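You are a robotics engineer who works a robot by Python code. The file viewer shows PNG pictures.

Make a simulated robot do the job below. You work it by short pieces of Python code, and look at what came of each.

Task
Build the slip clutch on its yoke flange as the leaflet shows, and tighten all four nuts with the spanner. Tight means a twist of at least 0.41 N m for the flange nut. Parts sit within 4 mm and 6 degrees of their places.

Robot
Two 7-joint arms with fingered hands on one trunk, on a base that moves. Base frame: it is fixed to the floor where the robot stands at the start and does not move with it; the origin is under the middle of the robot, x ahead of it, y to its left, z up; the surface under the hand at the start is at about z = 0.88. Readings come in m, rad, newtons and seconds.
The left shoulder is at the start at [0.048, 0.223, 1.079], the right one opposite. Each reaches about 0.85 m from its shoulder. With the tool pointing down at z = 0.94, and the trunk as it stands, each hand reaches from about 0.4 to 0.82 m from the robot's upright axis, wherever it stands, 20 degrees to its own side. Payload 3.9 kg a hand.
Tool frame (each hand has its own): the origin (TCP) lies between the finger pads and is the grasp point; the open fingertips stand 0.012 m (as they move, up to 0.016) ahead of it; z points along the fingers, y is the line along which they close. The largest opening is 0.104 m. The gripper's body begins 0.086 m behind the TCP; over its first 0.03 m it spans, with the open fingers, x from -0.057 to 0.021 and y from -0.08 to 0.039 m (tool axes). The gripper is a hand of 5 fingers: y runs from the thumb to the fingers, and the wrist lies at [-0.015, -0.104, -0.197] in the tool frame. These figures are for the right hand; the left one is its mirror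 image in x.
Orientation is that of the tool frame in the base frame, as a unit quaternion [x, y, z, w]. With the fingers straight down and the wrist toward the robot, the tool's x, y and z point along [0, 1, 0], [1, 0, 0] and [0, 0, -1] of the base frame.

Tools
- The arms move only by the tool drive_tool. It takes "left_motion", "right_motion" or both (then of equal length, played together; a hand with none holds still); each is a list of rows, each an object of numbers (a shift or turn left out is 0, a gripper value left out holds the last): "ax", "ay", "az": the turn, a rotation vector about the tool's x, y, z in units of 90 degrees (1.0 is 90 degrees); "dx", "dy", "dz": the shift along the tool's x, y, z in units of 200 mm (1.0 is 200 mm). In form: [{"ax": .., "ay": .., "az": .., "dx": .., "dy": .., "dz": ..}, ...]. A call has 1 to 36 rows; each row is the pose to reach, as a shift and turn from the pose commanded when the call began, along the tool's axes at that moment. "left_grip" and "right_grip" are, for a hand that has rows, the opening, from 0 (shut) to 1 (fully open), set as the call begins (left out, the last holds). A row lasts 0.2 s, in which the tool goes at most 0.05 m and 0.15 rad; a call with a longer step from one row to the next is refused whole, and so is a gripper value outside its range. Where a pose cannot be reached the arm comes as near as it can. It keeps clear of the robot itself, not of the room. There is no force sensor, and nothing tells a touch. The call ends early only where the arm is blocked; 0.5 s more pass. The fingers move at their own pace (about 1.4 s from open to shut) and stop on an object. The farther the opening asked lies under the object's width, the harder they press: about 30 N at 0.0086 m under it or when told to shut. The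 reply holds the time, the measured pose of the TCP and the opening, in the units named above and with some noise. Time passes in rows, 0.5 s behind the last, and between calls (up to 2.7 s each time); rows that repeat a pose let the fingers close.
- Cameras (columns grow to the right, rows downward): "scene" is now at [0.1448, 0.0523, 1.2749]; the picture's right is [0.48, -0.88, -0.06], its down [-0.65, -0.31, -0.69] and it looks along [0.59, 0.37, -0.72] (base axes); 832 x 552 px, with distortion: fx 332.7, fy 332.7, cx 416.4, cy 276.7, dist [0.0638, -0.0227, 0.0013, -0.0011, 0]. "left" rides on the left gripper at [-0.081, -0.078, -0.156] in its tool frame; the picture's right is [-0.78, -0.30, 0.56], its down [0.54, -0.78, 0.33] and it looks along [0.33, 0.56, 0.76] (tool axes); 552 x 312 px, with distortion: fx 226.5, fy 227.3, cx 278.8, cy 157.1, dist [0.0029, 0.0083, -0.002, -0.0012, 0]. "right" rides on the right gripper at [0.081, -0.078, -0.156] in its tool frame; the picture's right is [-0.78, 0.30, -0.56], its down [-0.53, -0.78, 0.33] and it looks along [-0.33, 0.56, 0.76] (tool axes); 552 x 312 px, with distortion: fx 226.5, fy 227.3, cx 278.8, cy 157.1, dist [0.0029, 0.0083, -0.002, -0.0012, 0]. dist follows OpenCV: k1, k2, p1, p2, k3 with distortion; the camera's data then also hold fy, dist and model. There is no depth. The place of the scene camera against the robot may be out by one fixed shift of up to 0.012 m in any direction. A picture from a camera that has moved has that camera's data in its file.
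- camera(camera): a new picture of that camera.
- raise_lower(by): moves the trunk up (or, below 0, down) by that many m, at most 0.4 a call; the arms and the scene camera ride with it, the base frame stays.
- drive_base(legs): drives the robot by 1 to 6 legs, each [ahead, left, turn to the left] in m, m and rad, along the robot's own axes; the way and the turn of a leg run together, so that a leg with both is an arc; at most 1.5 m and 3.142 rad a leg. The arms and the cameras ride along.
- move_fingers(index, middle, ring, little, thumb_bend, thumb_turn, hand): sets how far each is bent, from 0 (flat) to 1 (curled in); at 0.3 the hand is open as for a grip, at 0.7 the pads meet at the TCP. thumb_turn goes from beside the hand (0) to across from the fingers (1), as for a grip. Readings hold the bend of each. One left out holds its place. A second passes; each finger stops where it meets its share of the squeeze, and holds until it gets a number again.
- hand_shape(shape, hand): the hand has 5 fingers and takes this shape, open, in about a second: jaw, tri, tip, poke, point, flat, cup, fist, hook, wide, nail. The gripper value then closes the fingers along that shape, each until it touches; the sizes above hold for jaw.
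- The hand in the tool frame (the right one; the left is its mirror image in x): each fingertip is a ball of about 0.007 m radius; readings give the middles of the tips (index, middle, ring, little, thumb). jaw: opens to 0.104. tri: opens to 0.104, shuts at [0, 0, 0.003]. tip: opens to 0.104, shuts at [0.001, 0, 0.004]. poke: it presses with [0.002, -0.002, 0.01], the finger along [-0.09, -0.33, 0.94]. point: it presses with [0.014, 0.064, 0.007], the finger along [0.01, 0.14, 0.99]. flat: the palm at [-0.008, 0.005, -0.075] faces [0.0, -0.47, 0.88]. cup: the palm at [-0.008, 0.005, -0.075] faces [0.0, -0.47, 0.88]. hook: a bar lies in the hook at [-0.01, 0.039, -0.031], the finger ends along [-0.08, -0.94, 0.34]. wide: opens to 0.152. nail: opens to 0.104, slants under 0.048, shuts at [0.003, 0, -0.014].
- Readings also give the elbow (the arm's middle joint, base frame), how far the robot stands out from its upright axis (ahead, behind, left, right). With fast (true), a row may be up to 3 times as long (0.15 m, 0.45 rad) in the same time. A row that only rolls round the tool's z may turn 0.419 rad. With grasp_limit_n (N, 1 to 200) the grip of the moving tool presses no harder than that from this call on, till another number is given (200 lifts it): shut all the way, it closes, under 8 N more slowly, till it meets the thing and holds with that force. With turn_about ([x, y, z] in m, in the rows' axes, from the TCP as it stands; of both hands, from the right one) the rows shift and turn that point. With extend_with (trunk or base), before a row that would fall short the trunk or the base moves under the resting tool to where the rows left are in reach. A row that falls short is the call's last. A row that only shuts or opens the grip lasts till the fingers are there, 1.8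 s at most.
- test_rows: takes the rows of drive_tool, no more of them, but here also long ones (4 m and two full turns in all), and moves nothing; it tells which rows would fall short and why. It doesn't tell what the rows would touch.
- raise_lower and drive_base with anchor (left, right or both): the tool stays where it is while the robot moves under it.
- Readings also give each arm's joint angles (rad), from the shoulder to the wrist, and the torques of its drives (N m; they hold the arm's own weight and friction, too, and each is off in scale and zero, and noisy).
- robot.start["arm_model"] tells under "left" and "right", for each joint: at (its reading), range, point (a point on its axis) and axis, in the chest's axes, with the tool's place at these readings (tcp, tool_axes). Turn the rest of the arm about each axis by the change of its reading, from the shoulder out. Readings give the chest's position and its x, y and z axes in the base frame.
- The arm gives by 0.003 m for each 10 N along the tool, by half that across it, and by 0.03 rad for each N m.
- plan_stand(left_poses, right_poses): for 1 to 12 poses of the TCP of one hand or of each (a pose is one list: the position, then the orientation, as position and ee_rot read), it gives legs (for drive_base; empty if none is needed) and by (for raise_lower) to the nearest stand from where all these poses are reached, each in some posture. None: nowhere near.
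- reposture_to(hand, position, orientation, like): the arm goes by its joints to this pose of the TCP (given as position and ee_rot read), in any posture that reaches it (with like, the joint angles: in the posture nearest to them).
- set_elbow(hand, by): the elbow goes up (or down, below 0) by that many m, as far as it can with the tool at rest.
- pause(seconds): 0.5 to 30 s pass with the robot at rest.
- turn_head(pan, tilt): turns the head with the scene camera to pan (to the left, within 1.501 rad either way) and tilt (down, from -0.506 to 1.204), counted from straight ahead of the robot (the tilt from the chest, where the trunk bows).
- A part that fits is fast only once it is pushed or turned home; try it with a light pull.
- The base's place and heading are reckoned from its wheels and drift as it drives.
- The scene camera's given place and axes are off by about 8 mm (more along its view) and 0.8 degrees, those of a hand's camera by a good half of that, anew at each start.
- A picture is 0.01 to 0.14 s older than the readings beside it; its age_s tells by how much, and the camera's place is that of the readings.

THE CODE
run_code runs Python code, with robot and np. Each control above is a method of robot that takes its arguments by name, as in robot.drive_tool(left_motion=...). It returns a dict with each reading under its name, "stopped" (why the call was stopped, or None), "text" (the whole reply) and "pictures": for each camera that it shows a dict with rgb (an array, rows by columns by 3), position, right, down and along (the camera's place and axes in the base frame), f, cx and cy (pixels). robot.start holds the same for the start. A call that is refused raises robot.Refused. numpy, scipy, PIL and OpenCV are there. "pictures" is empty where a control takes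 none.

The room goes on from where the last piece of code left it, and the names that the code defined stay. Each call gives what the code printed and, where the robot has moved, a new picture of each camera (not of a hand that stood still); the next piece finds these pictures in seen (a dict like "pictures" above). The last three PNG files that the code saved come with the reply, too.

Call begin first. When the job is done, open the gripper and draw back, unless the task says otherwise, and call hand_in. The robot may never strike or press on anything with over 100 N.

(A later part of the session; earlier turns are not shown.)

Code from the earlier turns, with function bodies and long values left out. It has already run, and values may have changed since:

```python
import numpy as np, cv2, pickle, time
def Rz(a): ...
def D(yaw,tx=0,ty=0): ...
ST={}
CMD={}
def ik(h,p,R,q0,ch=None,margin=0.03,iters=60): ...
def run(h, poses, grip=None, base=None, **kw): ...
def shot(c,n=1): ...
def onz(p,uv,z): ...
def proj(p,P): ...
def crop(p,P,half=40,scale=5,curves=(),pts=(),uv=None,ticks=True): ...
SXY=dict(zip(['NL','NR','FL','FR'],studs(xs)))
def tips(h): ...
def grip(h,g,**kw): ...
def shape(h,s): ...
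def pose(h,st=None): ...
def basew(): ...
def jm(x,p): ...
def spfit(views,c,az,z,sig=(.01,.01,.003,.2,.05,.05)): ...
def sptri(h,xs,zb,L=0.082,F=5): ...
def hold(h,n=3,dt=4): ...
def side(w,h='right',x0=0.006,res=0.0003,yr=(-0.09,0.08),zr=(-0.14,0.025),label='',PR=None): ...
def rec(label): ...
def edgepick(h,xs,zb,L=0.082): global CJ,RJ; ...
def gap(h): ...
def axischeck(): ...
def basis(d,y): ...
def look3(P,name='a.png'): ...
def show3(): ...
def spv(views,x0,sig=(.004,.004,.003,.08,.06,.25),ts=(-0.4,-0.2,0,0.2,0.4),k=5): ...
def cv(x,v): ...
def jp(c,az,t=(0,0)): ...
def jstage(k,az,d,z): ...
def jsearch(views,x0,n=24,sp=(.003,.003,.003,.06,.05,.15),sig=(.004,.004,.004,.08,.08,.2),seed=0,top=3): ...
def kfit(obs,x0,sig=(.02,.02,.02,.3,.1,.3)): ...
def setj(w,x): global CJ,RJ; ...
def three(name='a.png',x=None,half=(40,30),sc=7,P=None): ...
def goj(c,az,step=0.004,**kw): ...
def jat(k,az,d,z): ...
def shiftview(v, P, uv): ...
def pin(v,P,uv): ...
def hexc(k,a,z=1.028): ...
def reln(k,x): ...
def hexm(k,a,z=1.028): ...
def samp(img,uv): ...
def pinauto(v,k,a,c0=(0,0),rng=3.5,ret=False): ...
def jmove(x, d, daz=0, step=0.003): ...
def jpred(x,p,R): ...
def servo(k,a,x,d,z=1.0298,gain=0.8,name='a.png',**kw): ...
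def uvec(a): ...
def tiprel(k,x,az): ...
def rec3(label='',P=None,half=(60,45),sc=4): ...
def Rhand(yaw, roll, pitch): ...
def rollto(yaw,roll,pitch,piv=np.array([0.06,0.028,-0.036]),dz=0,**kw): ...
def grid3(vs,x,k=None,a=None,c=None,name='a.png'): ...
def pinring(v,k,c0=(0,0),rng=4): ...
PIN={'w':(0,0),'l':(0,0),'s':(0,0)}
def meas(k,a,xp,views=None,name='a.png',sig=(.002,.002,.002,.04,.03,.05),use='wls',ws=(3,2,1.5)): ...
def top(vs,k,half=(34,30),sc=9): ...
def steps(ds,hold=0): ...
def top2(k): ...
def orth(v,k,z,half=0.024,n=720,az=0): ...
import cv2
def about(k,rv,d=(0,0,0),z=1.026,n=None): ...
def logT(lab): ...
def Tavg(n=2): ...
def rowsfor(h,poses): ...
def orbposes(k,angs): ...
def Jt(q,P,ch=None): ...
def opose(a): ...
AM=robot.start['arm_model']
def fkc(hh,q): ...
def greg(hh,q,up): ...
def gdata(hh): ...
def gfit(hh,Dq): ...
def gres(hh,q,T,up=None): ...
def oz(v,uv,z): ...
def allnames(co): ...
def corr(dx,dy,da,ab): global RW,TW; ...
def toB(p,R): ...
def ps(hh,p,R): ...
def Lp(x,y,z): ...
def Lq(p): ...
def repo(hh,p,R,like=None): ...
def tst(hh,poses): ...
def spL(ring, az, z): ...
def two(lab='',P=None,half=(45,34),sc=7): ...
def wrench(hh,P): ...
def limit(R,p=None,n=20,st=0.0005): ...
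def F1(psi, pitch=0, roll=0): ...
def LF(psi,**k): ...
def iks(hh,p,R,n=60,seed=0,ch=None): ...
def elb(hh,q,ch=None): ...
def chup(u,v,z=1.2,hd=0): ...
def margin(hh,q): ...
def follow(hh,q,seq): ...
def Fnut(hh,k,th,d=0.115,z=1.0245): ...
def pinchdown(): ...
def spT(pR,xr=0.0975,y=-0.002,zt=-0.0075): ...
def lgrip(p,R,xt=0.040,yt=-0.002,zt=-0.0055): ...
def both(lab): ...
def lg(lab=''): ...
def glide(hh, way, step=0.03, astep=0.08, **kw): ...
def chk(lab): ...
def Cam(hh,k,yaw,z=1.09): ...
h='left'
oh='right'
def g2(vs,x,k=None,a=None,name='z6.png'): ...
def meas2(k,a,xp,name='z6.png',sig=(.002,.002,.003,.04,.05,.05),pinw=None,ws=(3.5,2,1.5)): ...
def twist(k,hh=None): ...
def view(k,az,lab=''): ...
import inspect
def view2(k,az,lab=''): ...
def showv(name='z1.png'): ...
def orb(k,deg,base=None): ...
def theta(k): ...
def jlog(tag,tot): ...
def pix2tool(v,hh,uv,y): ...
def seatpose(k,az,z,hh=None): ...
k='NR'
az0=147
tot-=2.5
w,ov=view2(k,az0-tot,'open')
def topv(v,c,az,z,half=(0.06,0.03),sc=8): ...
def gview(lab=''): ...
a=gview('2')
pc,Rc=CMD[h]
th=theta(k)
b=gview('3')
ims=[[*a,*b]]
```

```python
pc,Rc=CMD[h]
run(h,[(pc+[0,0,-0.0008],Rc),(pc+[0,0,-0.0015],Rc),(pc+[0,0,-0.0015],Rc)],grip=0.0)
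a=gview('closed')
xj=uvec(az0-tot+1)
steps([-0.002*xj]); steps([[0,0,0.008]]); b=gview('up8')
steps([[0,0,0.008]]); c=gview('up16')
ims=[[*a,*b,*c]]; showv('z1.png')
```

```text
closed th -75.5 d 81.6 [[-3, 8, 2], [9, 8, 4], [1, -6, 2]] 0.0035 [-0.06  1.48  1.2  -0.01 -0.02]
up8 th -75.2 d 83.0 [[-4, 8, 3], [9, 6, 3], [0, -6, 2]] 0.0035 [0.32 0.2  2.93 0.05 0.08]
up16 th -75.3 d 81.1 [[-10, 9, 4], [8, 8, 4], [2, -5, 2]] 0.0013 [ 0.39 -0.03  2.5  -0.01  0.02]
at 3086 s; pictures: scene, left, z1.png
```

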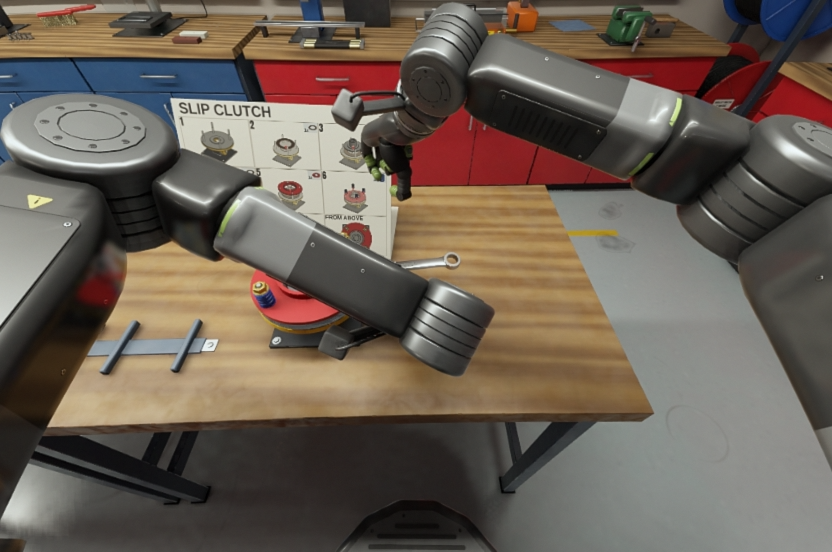

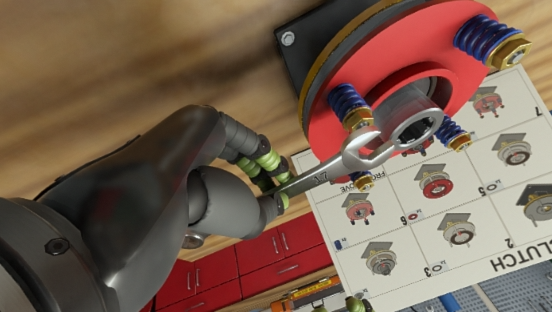

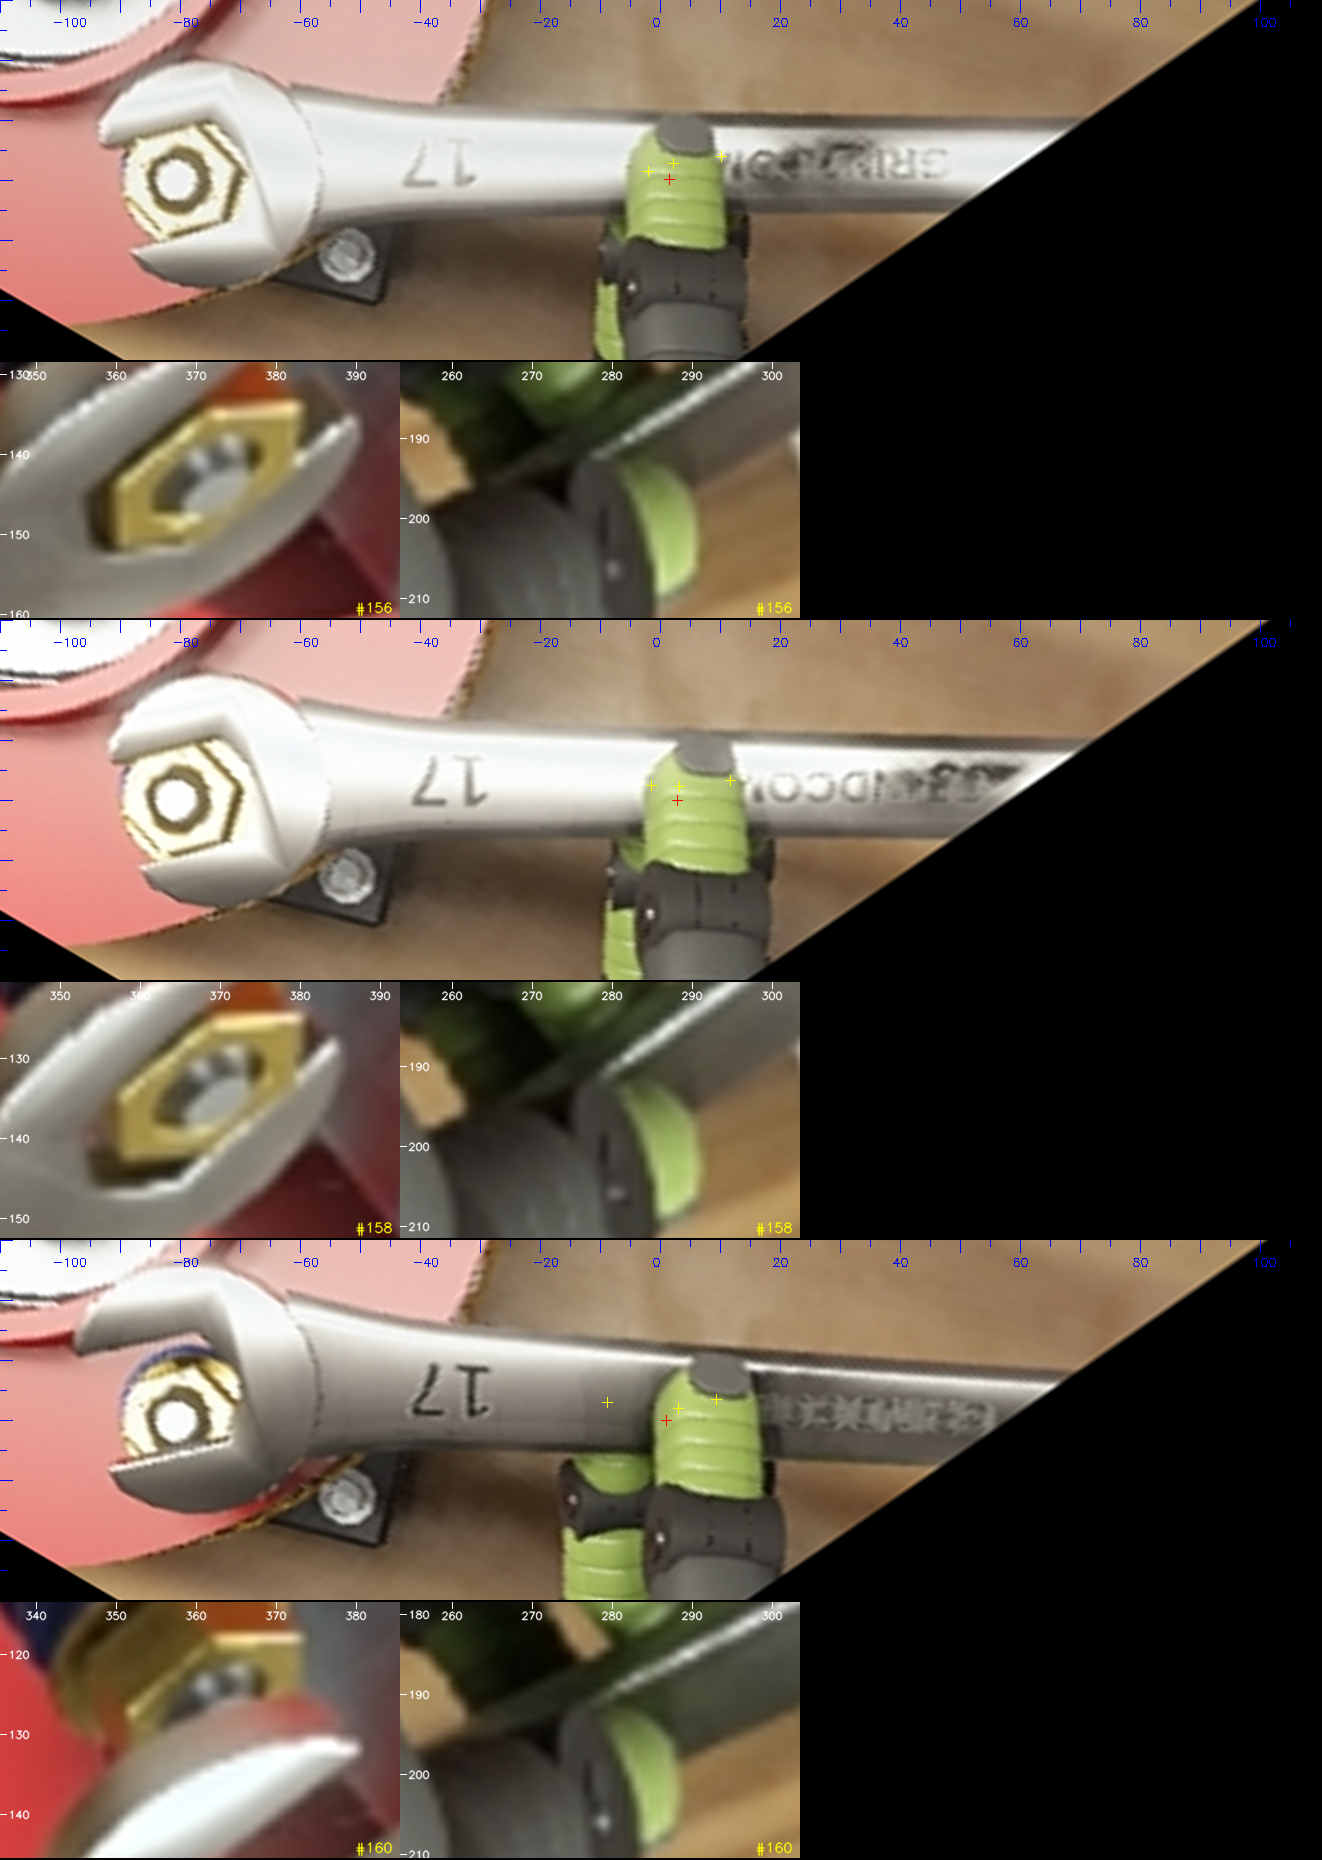

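```python
steps([[0,0,0.012]])
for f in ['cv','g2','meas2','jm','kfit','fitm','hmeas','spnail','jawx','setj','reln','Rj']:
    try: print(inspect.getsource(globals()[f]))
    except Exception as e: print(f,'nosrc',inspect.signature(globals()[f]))
w=shot(h,2); ov=shot(oh,2); p,R=pose(h)
print((tips(h)[[0,1,4]]*1e3).round(1))
ims=[[crop(w,p+R@[-0.03,0,0],(90,60),7)],[crop(ov,p+R@[-0.03,0,0],(90,70),6)]]; showv('z1.png')
```

```text
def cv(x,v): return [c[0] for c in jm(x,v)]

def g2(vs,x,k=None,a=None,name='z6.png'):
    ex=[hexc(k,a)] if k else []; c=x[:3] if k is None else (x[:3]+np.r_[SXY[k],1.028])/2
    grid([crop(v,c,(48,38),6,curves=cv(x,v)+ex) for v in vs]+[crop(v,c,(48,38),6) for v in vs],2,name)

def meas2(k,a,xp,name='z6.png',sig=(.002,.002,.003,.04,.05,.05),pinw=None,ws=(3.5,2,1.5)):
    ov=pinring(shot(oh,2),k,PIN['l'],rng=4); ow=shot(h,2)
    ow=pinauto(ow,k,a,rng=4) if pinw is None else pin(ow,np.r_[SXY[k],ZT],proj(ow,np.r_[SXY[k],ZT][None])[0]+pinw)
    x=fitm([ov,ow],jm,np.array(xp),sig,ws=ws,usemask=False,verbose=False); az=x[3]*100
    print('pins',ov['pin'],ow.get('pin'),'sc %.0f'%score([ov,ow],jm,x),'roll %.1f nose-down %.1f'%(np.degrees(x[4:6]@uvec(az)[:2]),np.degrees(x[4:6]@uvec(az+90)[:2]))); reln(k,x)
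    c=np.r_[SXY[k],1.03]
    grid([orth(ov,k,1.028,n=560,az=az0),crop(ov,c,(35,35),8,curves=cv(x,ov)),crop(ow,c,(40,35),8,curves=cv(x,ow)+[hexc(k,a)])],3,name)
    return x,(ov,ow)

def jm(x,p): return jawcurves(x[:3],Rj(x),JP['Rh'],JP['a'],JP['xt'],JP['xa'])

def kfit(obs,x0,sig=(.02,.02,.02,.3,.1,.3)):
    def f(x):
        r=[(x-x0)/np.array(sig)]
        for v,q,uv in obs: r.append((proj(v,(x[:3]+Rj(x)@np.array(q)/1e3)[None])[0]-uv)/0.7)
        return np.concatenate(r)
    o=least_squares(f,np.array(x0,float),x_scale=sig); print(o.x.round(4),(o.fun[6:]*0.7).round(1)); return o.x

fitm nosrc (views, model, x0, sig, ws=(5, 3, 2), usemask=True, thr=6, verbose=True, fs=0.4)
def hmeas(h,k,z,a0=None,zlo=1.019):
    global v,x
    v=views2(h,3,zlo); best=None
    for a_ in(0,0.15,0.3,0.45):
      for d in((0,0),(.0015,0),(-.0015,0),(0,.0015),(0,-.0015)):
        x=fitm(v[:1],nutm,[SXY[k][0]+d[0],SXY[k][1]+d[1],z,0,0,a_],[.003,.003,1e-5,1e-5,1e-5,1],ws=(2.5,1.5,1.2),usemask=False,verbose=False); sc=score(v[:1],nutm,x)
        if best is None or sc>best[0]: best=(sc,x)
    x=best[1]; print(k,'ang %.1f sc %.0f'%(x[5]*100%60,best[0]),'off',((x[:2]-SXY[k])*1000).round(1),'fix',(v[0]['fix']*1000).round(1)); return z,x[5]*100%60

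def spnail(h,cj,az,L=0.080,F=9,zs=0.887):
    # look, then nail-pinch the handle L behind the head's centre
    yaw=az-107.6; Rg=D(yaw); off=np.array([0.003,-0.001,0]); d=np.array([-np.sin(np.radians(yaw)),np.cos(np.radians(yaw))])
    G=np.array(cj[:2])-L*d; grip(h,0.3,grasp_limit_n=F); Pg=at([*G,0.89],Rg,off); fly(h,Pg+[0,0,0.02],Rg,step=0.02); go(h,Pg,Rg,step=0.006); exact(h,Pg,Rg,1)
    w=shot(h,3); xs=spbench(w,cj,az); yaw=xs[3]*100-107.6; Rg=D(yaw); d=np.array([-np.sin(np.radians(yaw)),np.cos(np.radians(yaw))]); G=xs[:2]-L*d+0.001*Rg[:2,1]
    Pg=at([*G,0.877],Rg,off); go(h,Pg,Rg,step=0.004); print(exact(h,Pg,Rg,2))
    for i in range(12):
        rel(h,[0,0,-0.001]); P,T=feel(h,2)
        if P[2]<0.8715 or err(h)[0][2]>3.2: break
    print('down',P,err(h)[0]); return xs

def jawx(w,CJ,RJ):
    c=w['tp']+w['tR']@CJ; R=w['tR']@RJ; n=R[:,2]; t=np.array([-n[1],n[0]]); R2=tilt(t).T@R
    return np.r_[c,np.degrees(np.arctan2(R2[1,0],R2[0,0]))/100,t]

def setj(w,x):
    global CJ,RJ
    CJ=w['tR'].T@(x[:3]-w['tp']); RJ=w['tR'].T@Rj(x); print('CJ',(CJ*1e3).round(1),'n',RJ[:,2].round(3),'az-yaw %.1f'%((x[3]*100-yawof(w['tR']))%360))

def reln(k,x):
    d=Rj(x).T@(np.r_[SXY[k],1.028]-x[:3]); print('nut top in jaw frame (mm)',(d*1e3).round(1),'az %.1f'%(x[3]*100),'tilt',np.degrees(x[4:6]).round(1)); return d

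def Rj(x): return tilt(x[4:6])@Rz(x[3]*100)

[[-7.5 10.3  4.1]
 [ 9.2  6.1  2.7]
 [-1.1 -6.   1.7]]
at 3088 s; pictures: scene, left
```

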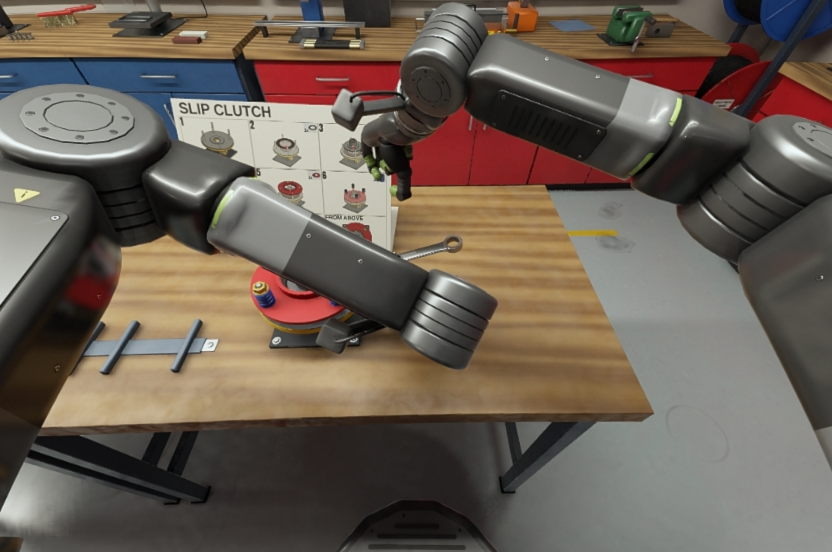

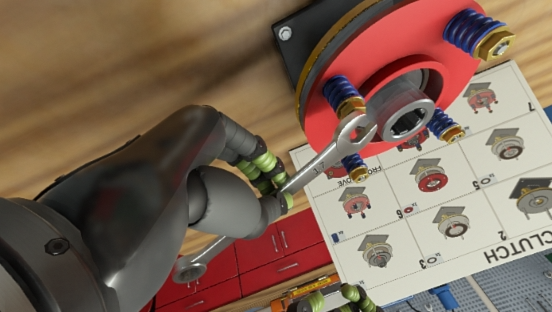

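View /workdir/runs/start0/z1.png

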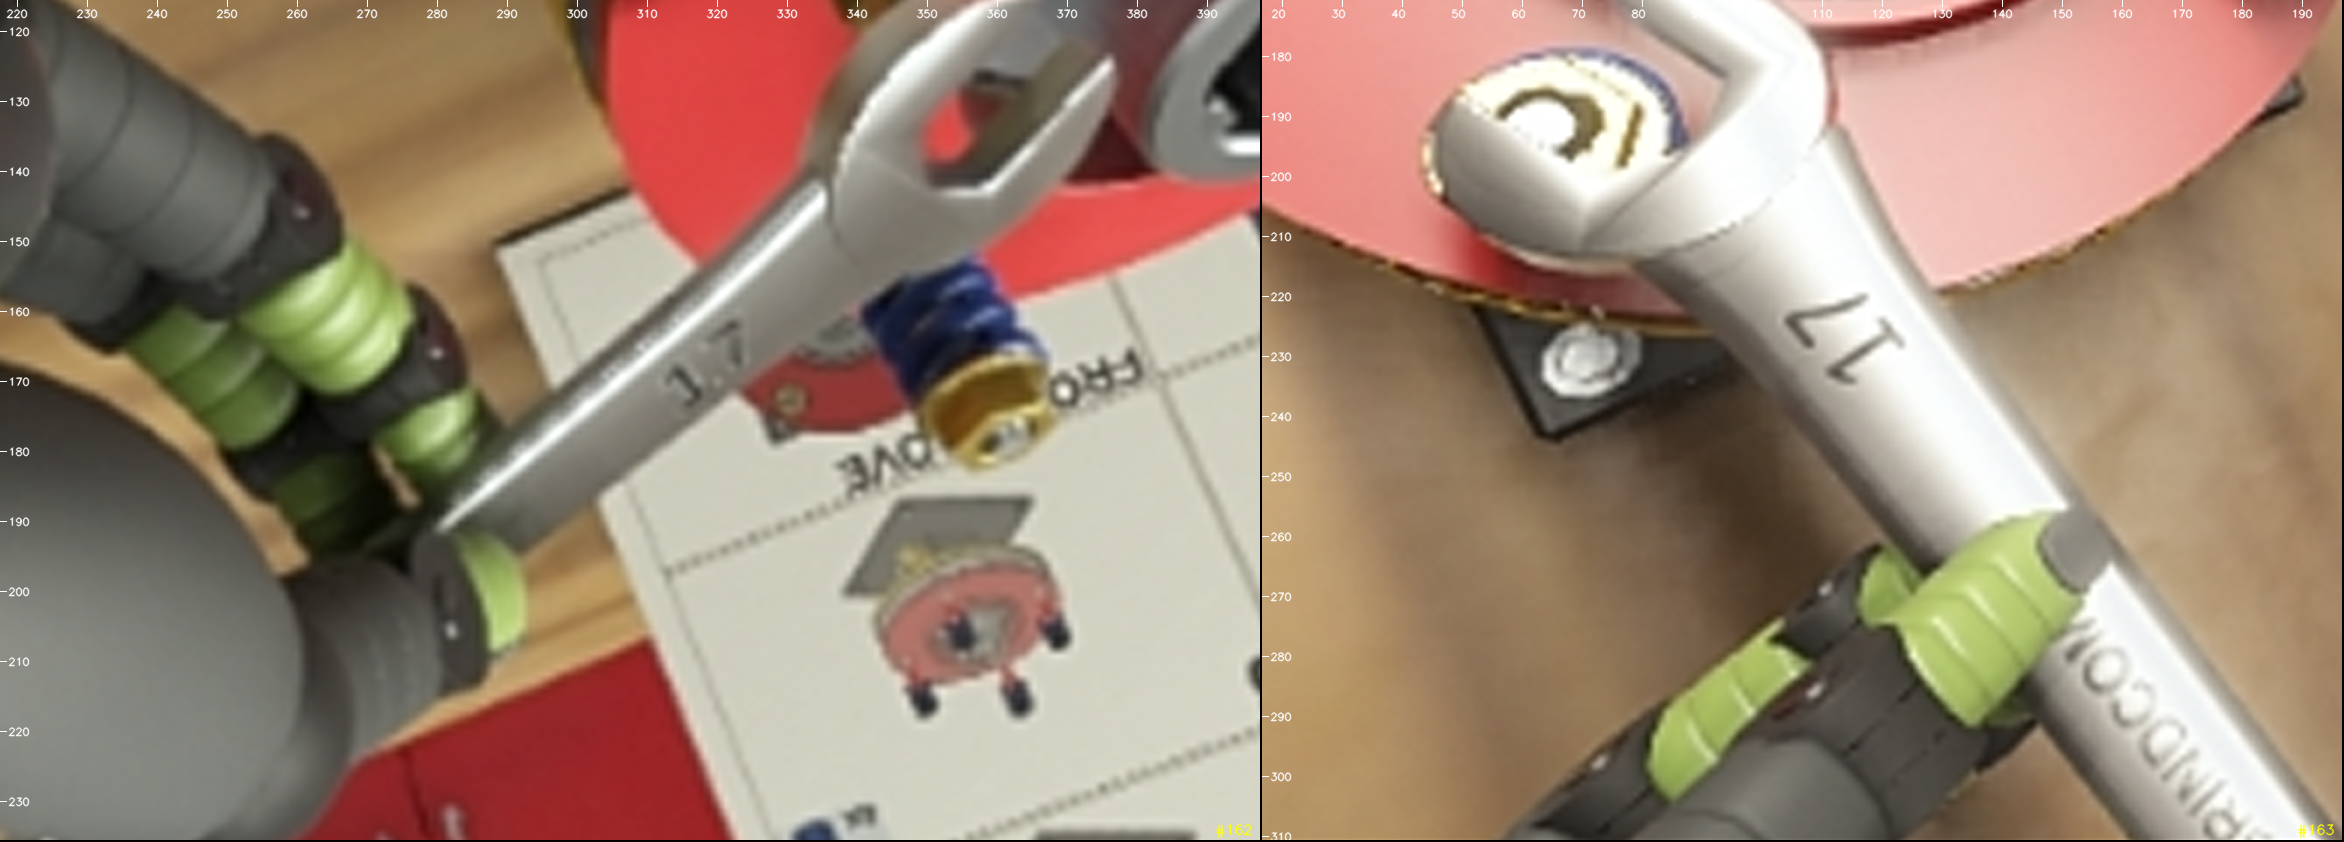

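```python
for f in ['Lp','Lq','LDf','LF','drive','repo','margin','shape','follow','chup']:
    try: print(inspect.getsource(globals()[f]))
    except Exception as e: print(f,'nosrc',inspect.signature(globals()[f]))
print(np.round(ST['left_joint angles'],2),np.round(ST['right_joint angles'],2),ST['chest position'])
print([(j['range']) for j in robot.start['arm_model']['left']['joints']] if 'joints' in robot.start['arm_model']['left'] else robot.start['arm_model']['left'].keys())
B=basew()
def BL(a,l,z): return np.r_[B[:2]+Rz(np.degrees(B[2]))[:2,:2]@[a,l],z]
wayL=[(pose('left')[0]+[0,0,0.07],F1(10)),(BL(0.48,0.07,1.13),F1(-30)),(BL(0.51,0.10,1.13),F1(-60)),(BL(0.51,0.10,1.13),F1(-90)),(BL(0.51,0.10,1.03),F1(-90))]
print(tst('left',wayL).split('\n')[0])
```

```text
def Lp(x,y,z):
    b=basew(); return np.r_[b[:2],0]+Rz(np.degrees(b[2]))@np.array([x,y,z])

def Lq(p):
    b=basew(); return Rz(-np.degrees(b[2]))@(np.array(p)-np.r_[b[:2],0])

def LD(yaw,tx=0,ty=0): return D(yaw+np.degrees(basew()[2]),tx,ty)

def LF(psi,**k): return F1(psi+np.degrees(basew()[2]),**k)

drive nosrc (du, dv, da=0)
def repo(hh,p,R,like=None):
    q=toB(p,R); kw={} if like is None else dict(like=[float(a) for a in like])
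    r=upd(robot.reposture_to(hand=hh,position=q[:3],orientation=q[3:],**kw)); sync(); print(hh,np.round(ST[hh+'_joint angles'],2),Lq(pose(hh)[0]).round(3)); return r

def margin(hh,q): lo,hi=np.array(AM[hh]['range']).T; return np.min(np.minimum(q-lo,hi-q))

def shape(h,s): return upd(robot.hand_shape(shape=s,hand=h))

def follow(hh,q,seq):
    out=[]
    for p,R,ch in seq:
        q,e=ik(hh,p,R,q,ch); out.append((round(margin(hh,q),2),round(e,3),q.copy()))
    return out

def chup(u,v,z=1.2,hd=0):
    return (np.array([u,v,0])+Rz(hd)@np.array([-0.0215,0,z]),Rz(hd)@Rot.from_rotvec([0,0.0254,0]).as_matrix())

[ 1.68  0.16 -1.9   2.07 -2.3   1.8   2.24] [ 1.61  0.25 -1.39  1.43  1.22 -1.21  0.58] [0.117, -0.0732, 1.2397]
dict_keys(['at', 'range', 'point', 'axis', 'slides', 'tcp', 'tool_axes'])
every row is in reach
at 3088 s; pictures: scene
```

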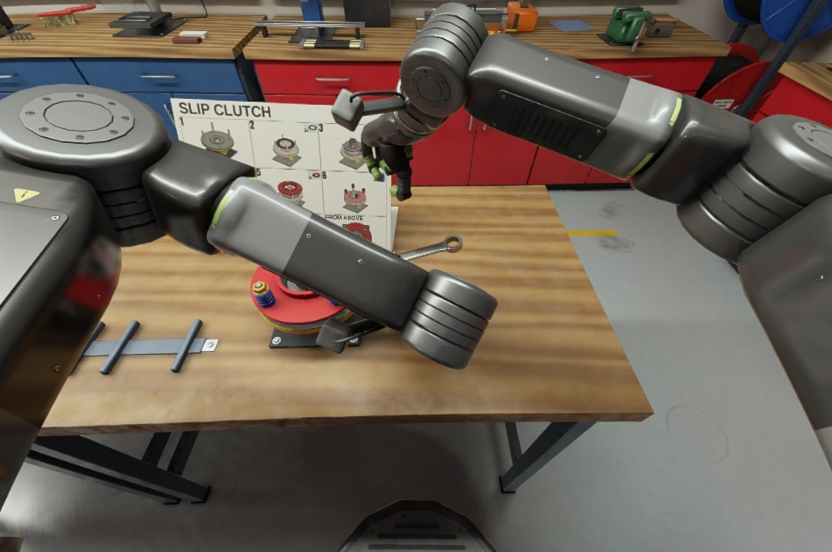

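```python
print(np.round(AM['left']['range'],2).tolist()); print(np.round(AM['right']['range'],2).tolist())
print(np.round(AM['left']['axis'],2).tolist()); print(np.round(AM['right']['axis'],2).tolist())
print(np.round(AM['left']['at'],2),np.round(AM['right']['at'],2))
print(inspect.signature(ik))
```

```text
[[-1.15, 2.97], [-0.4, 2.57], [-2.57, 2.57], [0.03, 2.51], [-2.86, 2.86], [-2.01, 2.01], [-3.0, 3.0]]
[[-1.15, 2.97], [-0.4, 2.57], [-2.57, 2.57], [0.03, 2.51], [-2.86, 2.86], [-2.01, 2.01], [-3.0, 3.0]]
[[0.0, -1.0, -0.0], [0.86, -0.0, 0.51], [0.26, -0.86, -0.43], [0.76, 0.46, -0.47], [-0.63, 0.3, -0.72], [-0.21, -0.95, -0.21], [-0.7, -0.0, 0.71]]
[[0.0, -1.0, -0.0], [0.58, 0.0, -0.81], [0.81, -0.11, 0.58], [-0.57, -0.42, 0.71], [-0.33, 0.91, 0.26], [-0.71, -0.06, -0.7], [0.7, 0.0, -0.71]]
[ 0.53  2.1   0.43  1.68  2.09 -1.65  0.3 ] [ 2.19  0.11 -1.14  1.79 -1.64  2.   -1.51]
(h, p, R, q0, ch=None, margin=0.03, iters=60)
at 3088 s; pictures: none, as the robot has not moved
```

```python
qL=np.array(ST['left_joint angles'])
ch=chup(0.112,0.26,1.2)
def Fn(hh,k,th,d=0.121,z=1.026): return Fnut(hh,k,th,d,z)
p,R=Fn('right','NL',76)
sol=iks('right',p,R,n=80,ch=ch)
print(type(sol),len(sol))
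for s in sol[:12]: print(s if not isinstance(s,tuple) else [np.round(x,2) for x in s])
```

```text
<class 'list'> 30
[np.float64(0.31), array([ 2.  , -0.09, -2.13,  1.99,  1.02, -1.53, -0.72])]
[np.float64(0.29), array([ 2.02, -0.11, -2.14,  1.99,  1.04, -1.5 , -0.7 ])]
[np.float64(0.25), array([ 2.09, -0.15, -2.19,  1.99,  1.08, -1.43, -0.66])]
[np.float64(0.22), array([ 1.73,  0.04, -1.91,  1.99, -2.32,  1.78,  2.23])]
[np.float64(0.22), array([ 1.72,  0.04, -1.9 ,  1.99, -2.33,  1.79,  2.22])]
[np.float64(0.2), array([ 2.15, -0.2 , -2.24,  1.99,  1.13, -1.35, -0.62])]
[np.float64(0.2), array([ 1.7 ,  0.05, -1.89,  1.99, -2.34,  1.8 ,  2.21])]
[np.float64(0.1), array([ 0.45, -0.23, -0.87,  1.99, -0.68, -1.9 , -2.39])]
[np.float64(0.1), array([ 1.57,  0.09, -1.77,  1.99, -2.46,  1.91,  2.09])]
[np.float64(0.08), array([ 1.54,  0.09, -1.75,  1.99, -2.49,  1.92,  2.07])]
[np.float64(0.07), array([ 1.53,  0.09, -1.74,  1.99, -2.5 ,  1.93,  2.05])]
[np.float64(0.07), array([ 1.52,  0.09, -1.74,  1.99, -2.5 ,  1.94,  2.05])]
at 3088 s; pictures: none, as the robot has not moved
```

```python
seq=[(*Fn('right','NL',t,z=z),ch) for t,z in((76,1.026),(90,1.026),(105,1.026),(119,1.026),(125,1.05))]+[(np.array([0.55,0.30,1.05]),F1(60),ch),(np.array([0.58,0.34,1.03]),F1(75),ch),(np.array([0.58,0.36,1.03]),F1(90),ch)]
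seq2=[(*Fn('right','NL',t),ch) for t in(76,60,50,40)]+[(*Fn('right','FL',t),ch) for t in(60,76,98,76,60,50,40)]
for q0 in ([2.,-0.09,-2.13,1.99,1.02,-1.53,-0.72],[1.73,0.04,-1.91,1.99,-2.32,1.78,2.23]):
    for sq in (seq,seq2):
        o=follow('right',np.array(q0),sq); print([(a,b) for a,b,c in o],o[-1][2].round(2))
```

```text
[(np.float64(0.31), np.float64(0.0)), (np.float64(0.31), np.float64(0.0)), (np.float64(0.1), np.float64(0.0)), (np.float64(0.03), np.float64(0.024)), (np.float64(0.03), np.float64(0.045)), (np.float64(0.15), np.float64(0.0)), (np.float64(0.26), np.float64(0.0)), (np.float64(0.39), np.float64(0.0))] [ 1.88  0.38 -2.17  1.65 -0.24  0.4  -1.32]
[(np.float64(0.31), np.float64(0.0)), (np.float64(0.26), np.float64(0.0)), (np.float64(0.23), np.float64(0.0)), (np.float64(0.21), np.float64(0.0)), (np.float64(0.24), np.float64(0.0)), (np.float64(0.35), np.float64(0.0)), (np.float64(0.31), np.float64(0.0)), (np.float64(0.34), np.float64(0.0)), (np.float64(0.23), np.float64(0.0)), (np.float64(0.16), np.float64(0.0)), (np.float64(0.07), np.float64(0.0))] [ 1.72 -0.33 -2.23  0.74  1.3  -1.52 -1.16]
[(np.float64(0.22), np.float64(0.0)), (np.float64(0.31), np.float64(0.0)), (np.float64(0.1), np.float64(0.0)), (np.float64(0.03), np.float64(0.024)), (np.float64(0.03), np.float64(0.045)), (np.float64(0.3), np.float64(0.0)), (np.float64(0.22), np.float64(0.0)), (np.float64(0.08), np.float64(0.0))] [ 2.07  0.2  -2.48  1.65 -2.55 -0.45  1.17]
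[(np.float64(0.22), np.float64(0.0)), (np.float64(0.15), np.float64(0.0)), (np.float64(0.11), np.float64(0.0)), (np.float64(0.07), np.float64(0.0)), (np.float64(0.34), np.float64(0.0)), (np.float64(0.47), np.float64(0.0)), (np.float64(0.34), np.float64(0.0)), (np.float64(0.47), np.float64(0.0)), (np.float64(0.33), np.float64(0.0)), (np.float64(0.25), np.float64(0.0)), (np.float64(0.14), np.float64(0.0))] [ 1.6  -0.27 -1.91  0.74 -2.19  1.65  1.92]
at 3088 s; pictures: none, as the robot has not moved
```

```python
np.set_printoptions(legacy='1.25')
for bu,bv in((0.03,0.28),(0.0,0.24)):
  ch=chup(bu,bv,1.2); print('base',bu,bv)
  for hv in (0.30,0.36):
    for hu in (0.54,0.62):
        seq=[(*Fn('right','NL',t,z=z),ch) for t,z in((40,1.026),(60,1.026),(76,1.026),(90,1.026),(105,1.026),(119,1.026),(119,1.06))]+[(np.array([(0.48+hu)/2,(0.24+hv)/2,1.05]),F1(50),ch),(np.array([hu,hv,1.03]),F1(70),ch),(np.array([hu,hv,1.03]),F1(80),ch),(np.array([hu,hv,1.03]),F1(90),ch)]
        for q0 in ([2.,-0.09,-2.13,1.99,1.02,-1.53,-0.72],[1.73,0.04,-1.91,1.99,-2.32,1.78,2.23]):
            o=follow('right',np.array(q0),seq); print(hu,hv,[float(a) for a,b,c in o],max(b for a,b,c in o),o[-1][2].round(2))
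```

```text
base 0.03 0.28
0.54 0.3 [0.19, 0.3, 0.35, 0.31, 0.23, 0.13, 0.13, 0.1, 0.22, 0.29, 0.35] 0.0 [ 1.87  0.51 -2.21  1.52 -0.16  0.62 -1.5 ]
0.54 0.3 [0.27, 0.35, 0.44, 0.39, 0.24, 0.1, 0.13, 0.24, 0.13, 0.05, 0.03] 0.0 [ 2.04  0.35 -2.54  1.53 -2.75 -0.65  1.24]
0.62 0.3 [0.19, 0.3, 0.35, 0.31, 0.23, 0.13, 0.13, 0.11, 0.26, 0.33, 0.38] 0.0 [ 1.77  0.34 -2.19  1.07 -0.09  0.88 -1.56]
0.62 0.3 [0.27, 0.35, 0.44, 0.39, 0.24, 0.1, 0.13, 0.28, 0.03, 0.06, 0.04] 0.0 [ 1.89  0.23 -2.5   1.07 -2.82 -0.9   1.36]
0.54 0.36 [0.19, 0.3, 0.35, 0.31, 0.23, 0.13, 0.13, 0.15, 0.25, 0.3, 0.36] 0.0 [ 1.86  0.36 -2.2   1.48 -0.12  0.54 -1.46]
0.54 0.36 [0.27, 0.35, 0.44, 0.39, 0.24, 0.1, 0.13, 0.25, 0.21, 0.12, 0.06] 0.0 [ 2.02  0.21 -2.5   1.48 -2.66 -0.59  1.26]
0.62 0.36 [0.19, 0.3, 0.35, 0.31, 0.23, 0.13, 0.13, 0.14, 0.26, 0.32, 0.37] 0.0 [ 1.76  0.2  -2.2   1.01 -0.05  0.82 -1.52]
0.62 0.36 [0.27, 0.35, 0.44, 0.39, 0.24, 0.1, 0.13, 0.32, 0.04, 0.03, 0.05] 0.0 [ 1.88  0.09 -2.52  1.01 -2.74 -0.85  1.39]
base 0.0 0.24
0.54 0.3 [0.03, 0.23, 0.36, 0.46, 0.41, 0.31, 0.29, 0.26, 0.18, 0.16, 0.15] 0.0 [ 1.94  0.27 -2.41  1.34  0.25  0.67 -1.73]
0.54 0.3 [0.05, 0.28, 0.41, 0.43, 0.3, 0.17, 0.29, 0.33, 0.12, 0.03, 0.03] 0.0 [ 1.99  0.21 -2.54  1.34 -2.68 -0.7   1.28]
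0.62 0.3 [0.03, 0.23, 0.36, 0.46, 0.41, 0.31, 0.29, 0.23, 0.09, 0.07, 0.07] 0.0 [ 1.79  0.08 -2.49  0.79  0.33  0.99 -1.7 ]
0.62 0.3 [0.05, 0.28, 0.41, 0.43, 0.3, 0.17, 0.29, 0.33, 0.05, 0.03, 0.03] 0.0 [ 1.8   0.07 -2.54  0.79 -2.76 -1.    1.42]
0.54 0.36 [0.03, 0.23, 0.36, 0.46, 0.41, 0.31, 0.29, 0.3, 0.22, 0.18, 0.16] 0.0 [ 1.92  0.12 -2.4   1.27  0.32  0.63 -1.7 ]
0.54 0.36 [0.05, 0.28, 0.41, 0.43, 0.3, 0.17, 0.29, 0.35, 0.16, 0.05, 0.03] 0.0 [ 1.98  0.05 -2.54  1.27 -2.59 -0.67  1.3 ]
0.62 0.36 [0.03, 0.23, 0.36, 0.46, 0.41, 0.31, 0.29, 0.26, 0.07, 0.05, 0.03] 0.0 [ 1.75 -0.07 -2.54  0.66  0.39  0.99 -1.64]
0.62 0.36 [0.05, 0.28, 0.41, 0.43, 0.3, 0.17, 0.29, 0.37, 0.03, 0.05, 0.04] 0.0 [ 1.75 -0.07 -2.53  0.66 -2.76 -0.99  1.5 ]
at 3088 s; pictures: none, as the robot has not moved
```

```python
pR,RR=CMD['right']
wayR=[(pR+[0,-0.08,0.04],RR),(Lp(0.52,-0.22,1.17),F1(45,roll=45)),(Lp(0.52,-0.20,1.16),F1(60))]
print(tst('right',wayR).split('\n')[0])
if 'every row' in tst('right',wayR):
    glide('right',wayR,step=0.04,astep=0.12); shape('right','tri'); print(np.round(ST['right_joint angles'],2))
    pL,RL=CMD['left']
    wayL=[(pL+[0,0,0.075],RL),(Lp(0.48,0.08,1.135),F1(-20)),(Lp(0.52,0.12,1.135),F1(-45))]
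    print(tst('left',wayL).split('\n')[0])
    if 'every row' in tst('left',wayL): glide('left',wayL,step=0.025,astep=0.07)
    print(np.round(ST['left_joint angles'],2),(tips('left')[[0,1,4]]*1e3).round(1))
```

```text
every row is in reach
[ 1.96  1.17 -1.96  1.81  2.26 -0.72  2.4 ]
every row is in reach
[ 2.06  0.98 -2.15  2.09 -1.9   0.44  0.6 ] [[ -4.4 -11.5  -2.9]
 [  8.1   1.8   3.7]
 [ 15.   13.9  -7.1]]
at 3109 s; pictures: scene, right, left
```

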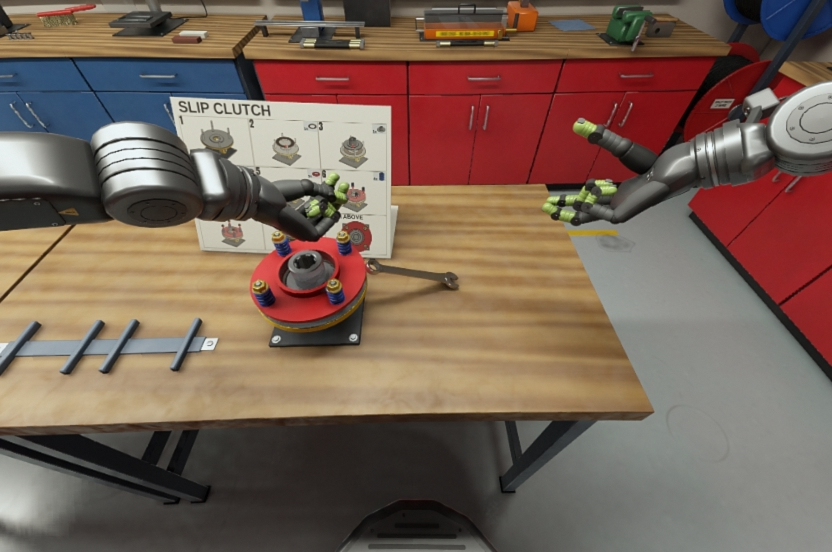

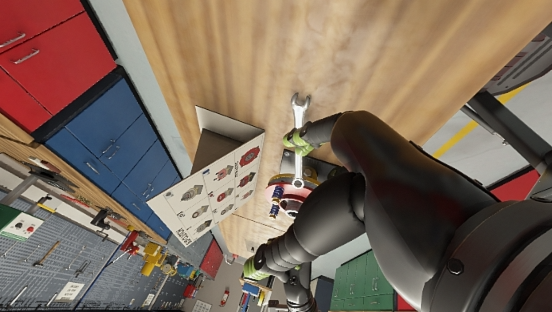

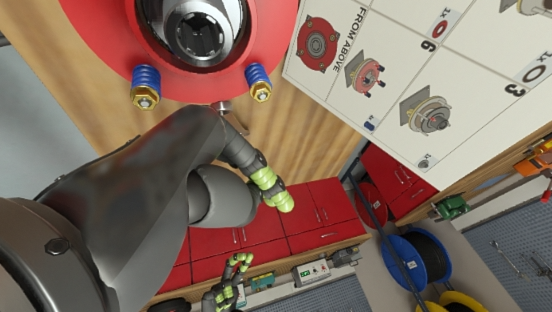

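```python
grip('left',0.4); 
sc=shot('scene',2); wr=shot('right',2)
print(onz(sc,np.array([451,281.]),0.887),onz(sc,np.array([374,268.]),0.887))
ims=[[crop(sc,np.array([0.63,-0.04,0.92]),(120,60),6)],[crop(wr,np.array([0.64,-0.12,0.887]),(45,60),6)]]; showv('z2.png')
```

```text
[ 0.6575 -0.1785  0.887 ] [ 0.6952 -0.0149  0.887 ]
at 3112 s; pictures: scene, left, z2.png
```

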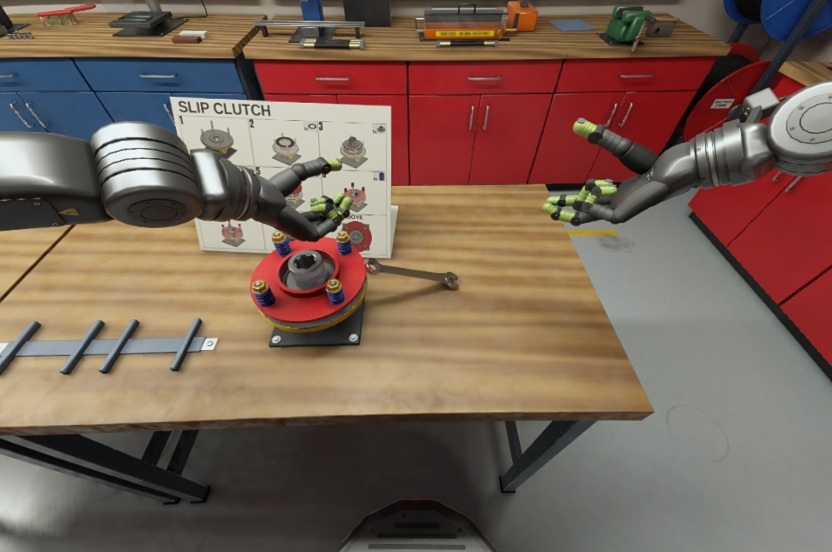

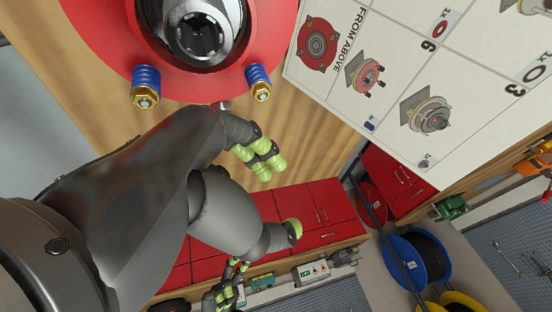

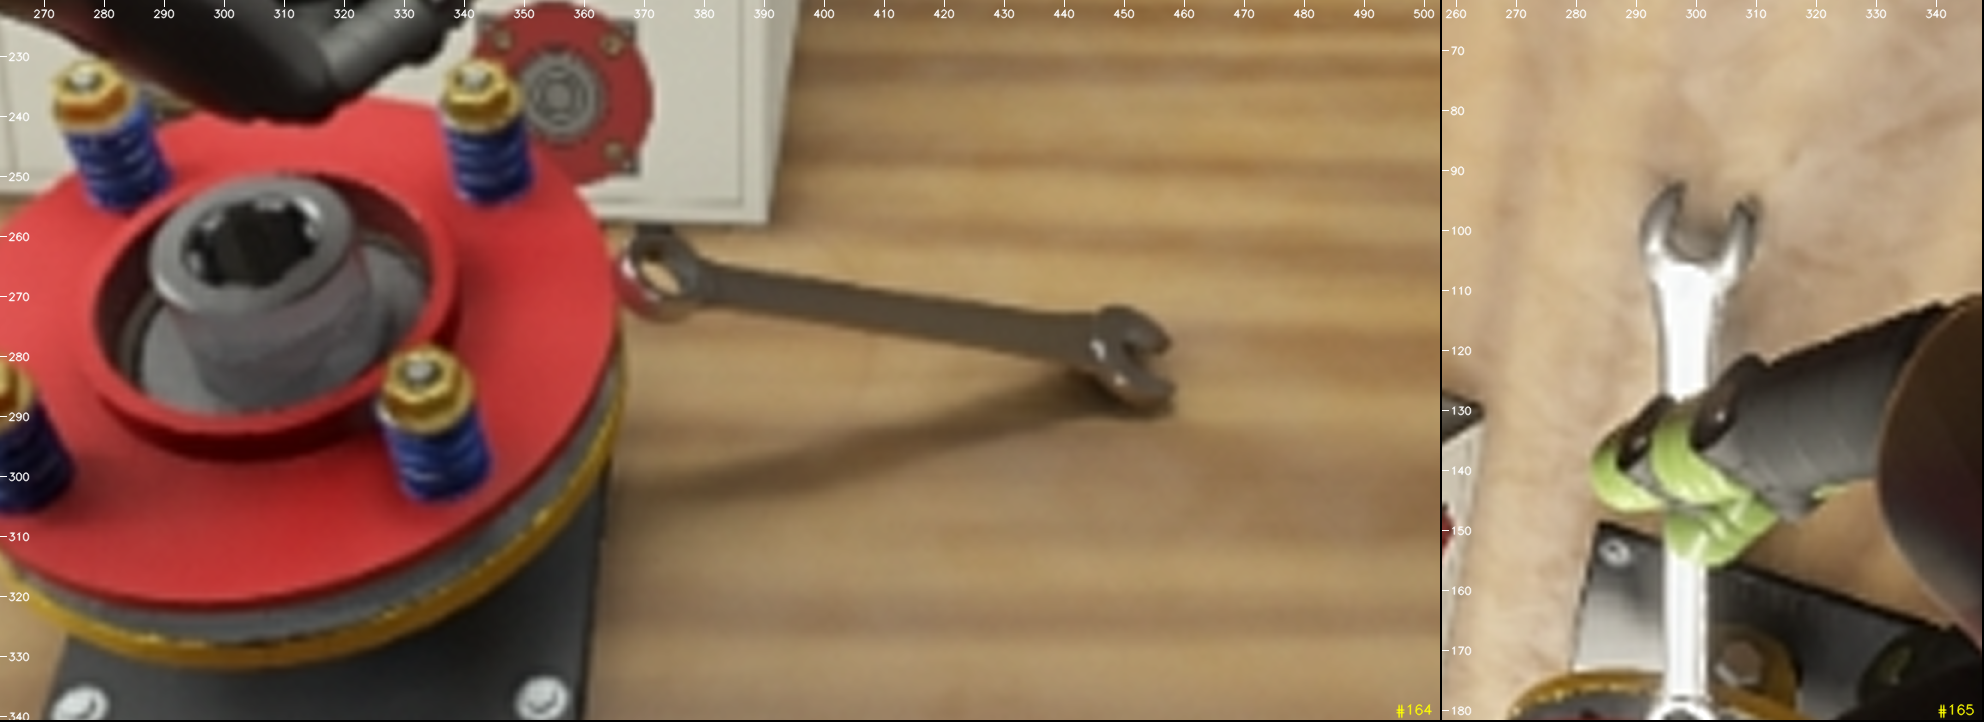

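```python
pL,RL=CMD['left']
wayL=[(Lp(0.50,0.16,1.20),F1(-45,roll=40)),(Lp(0.52,0.14,1.20),D(-35))]
print(tst('left',wayL).split('\n')[0])
print(D(-35).round(2),F1(-45,roll=90).round(2))
```

```text
every row is in reach
[[ 0.57  0.82  0.  ]
 [ 0.82 -0.57  0.  ]
 [ 0.    0.   -1.  ]] [[-0.71 -0.71  0.  ]
 [-0.71  0.71 -0.  ]
 [ 0.   -0.   -1.  ]]
at 3112 s; pictures: scene
```

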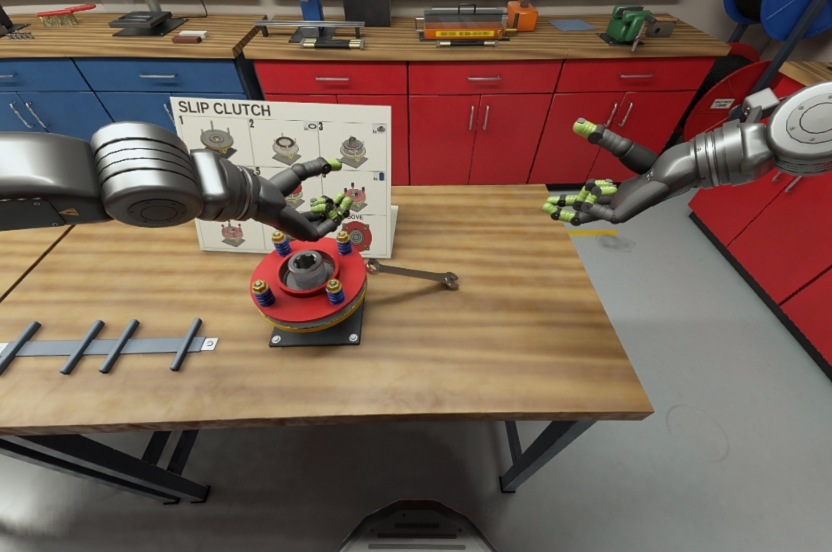

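```python
glide('left',wayL,step=0.04,astep=0.13); shape('left','nail'); grip('left',0.33)
def CamP(hh,xy,yaw,z):
    R=D(yaw); o=R@np.array([0.081 if hh=='right' else -0.081,-0.078,0]); return np.r_[np.array(xy)-o[:2],z],R
tg=CamP('left',(0.58,-0.06),-35,1.10); print(tg[0],tst('left',[tg]).split('\n')[0],np.round(ST['left_joint angles'],2))
if 'every row' in tst('left',[tg]): glide('left',[tg],step=0.04)
wl=shot('left',3); wr=shot('right',2); sc=shot('scene',2)
ims=[[crop(wl,np.array([0.63,-0.09,0.93]),(110,90),6)]]; showv('z2.png')
```

```text
[ 0.6904 -0.0384  1.1   ] every row is in reach [ 2.08  0.76 -1.78  1.66 -1.39  1.07 -2.8 ]
at 3127 s; pictures: scene, left, z2.png
```

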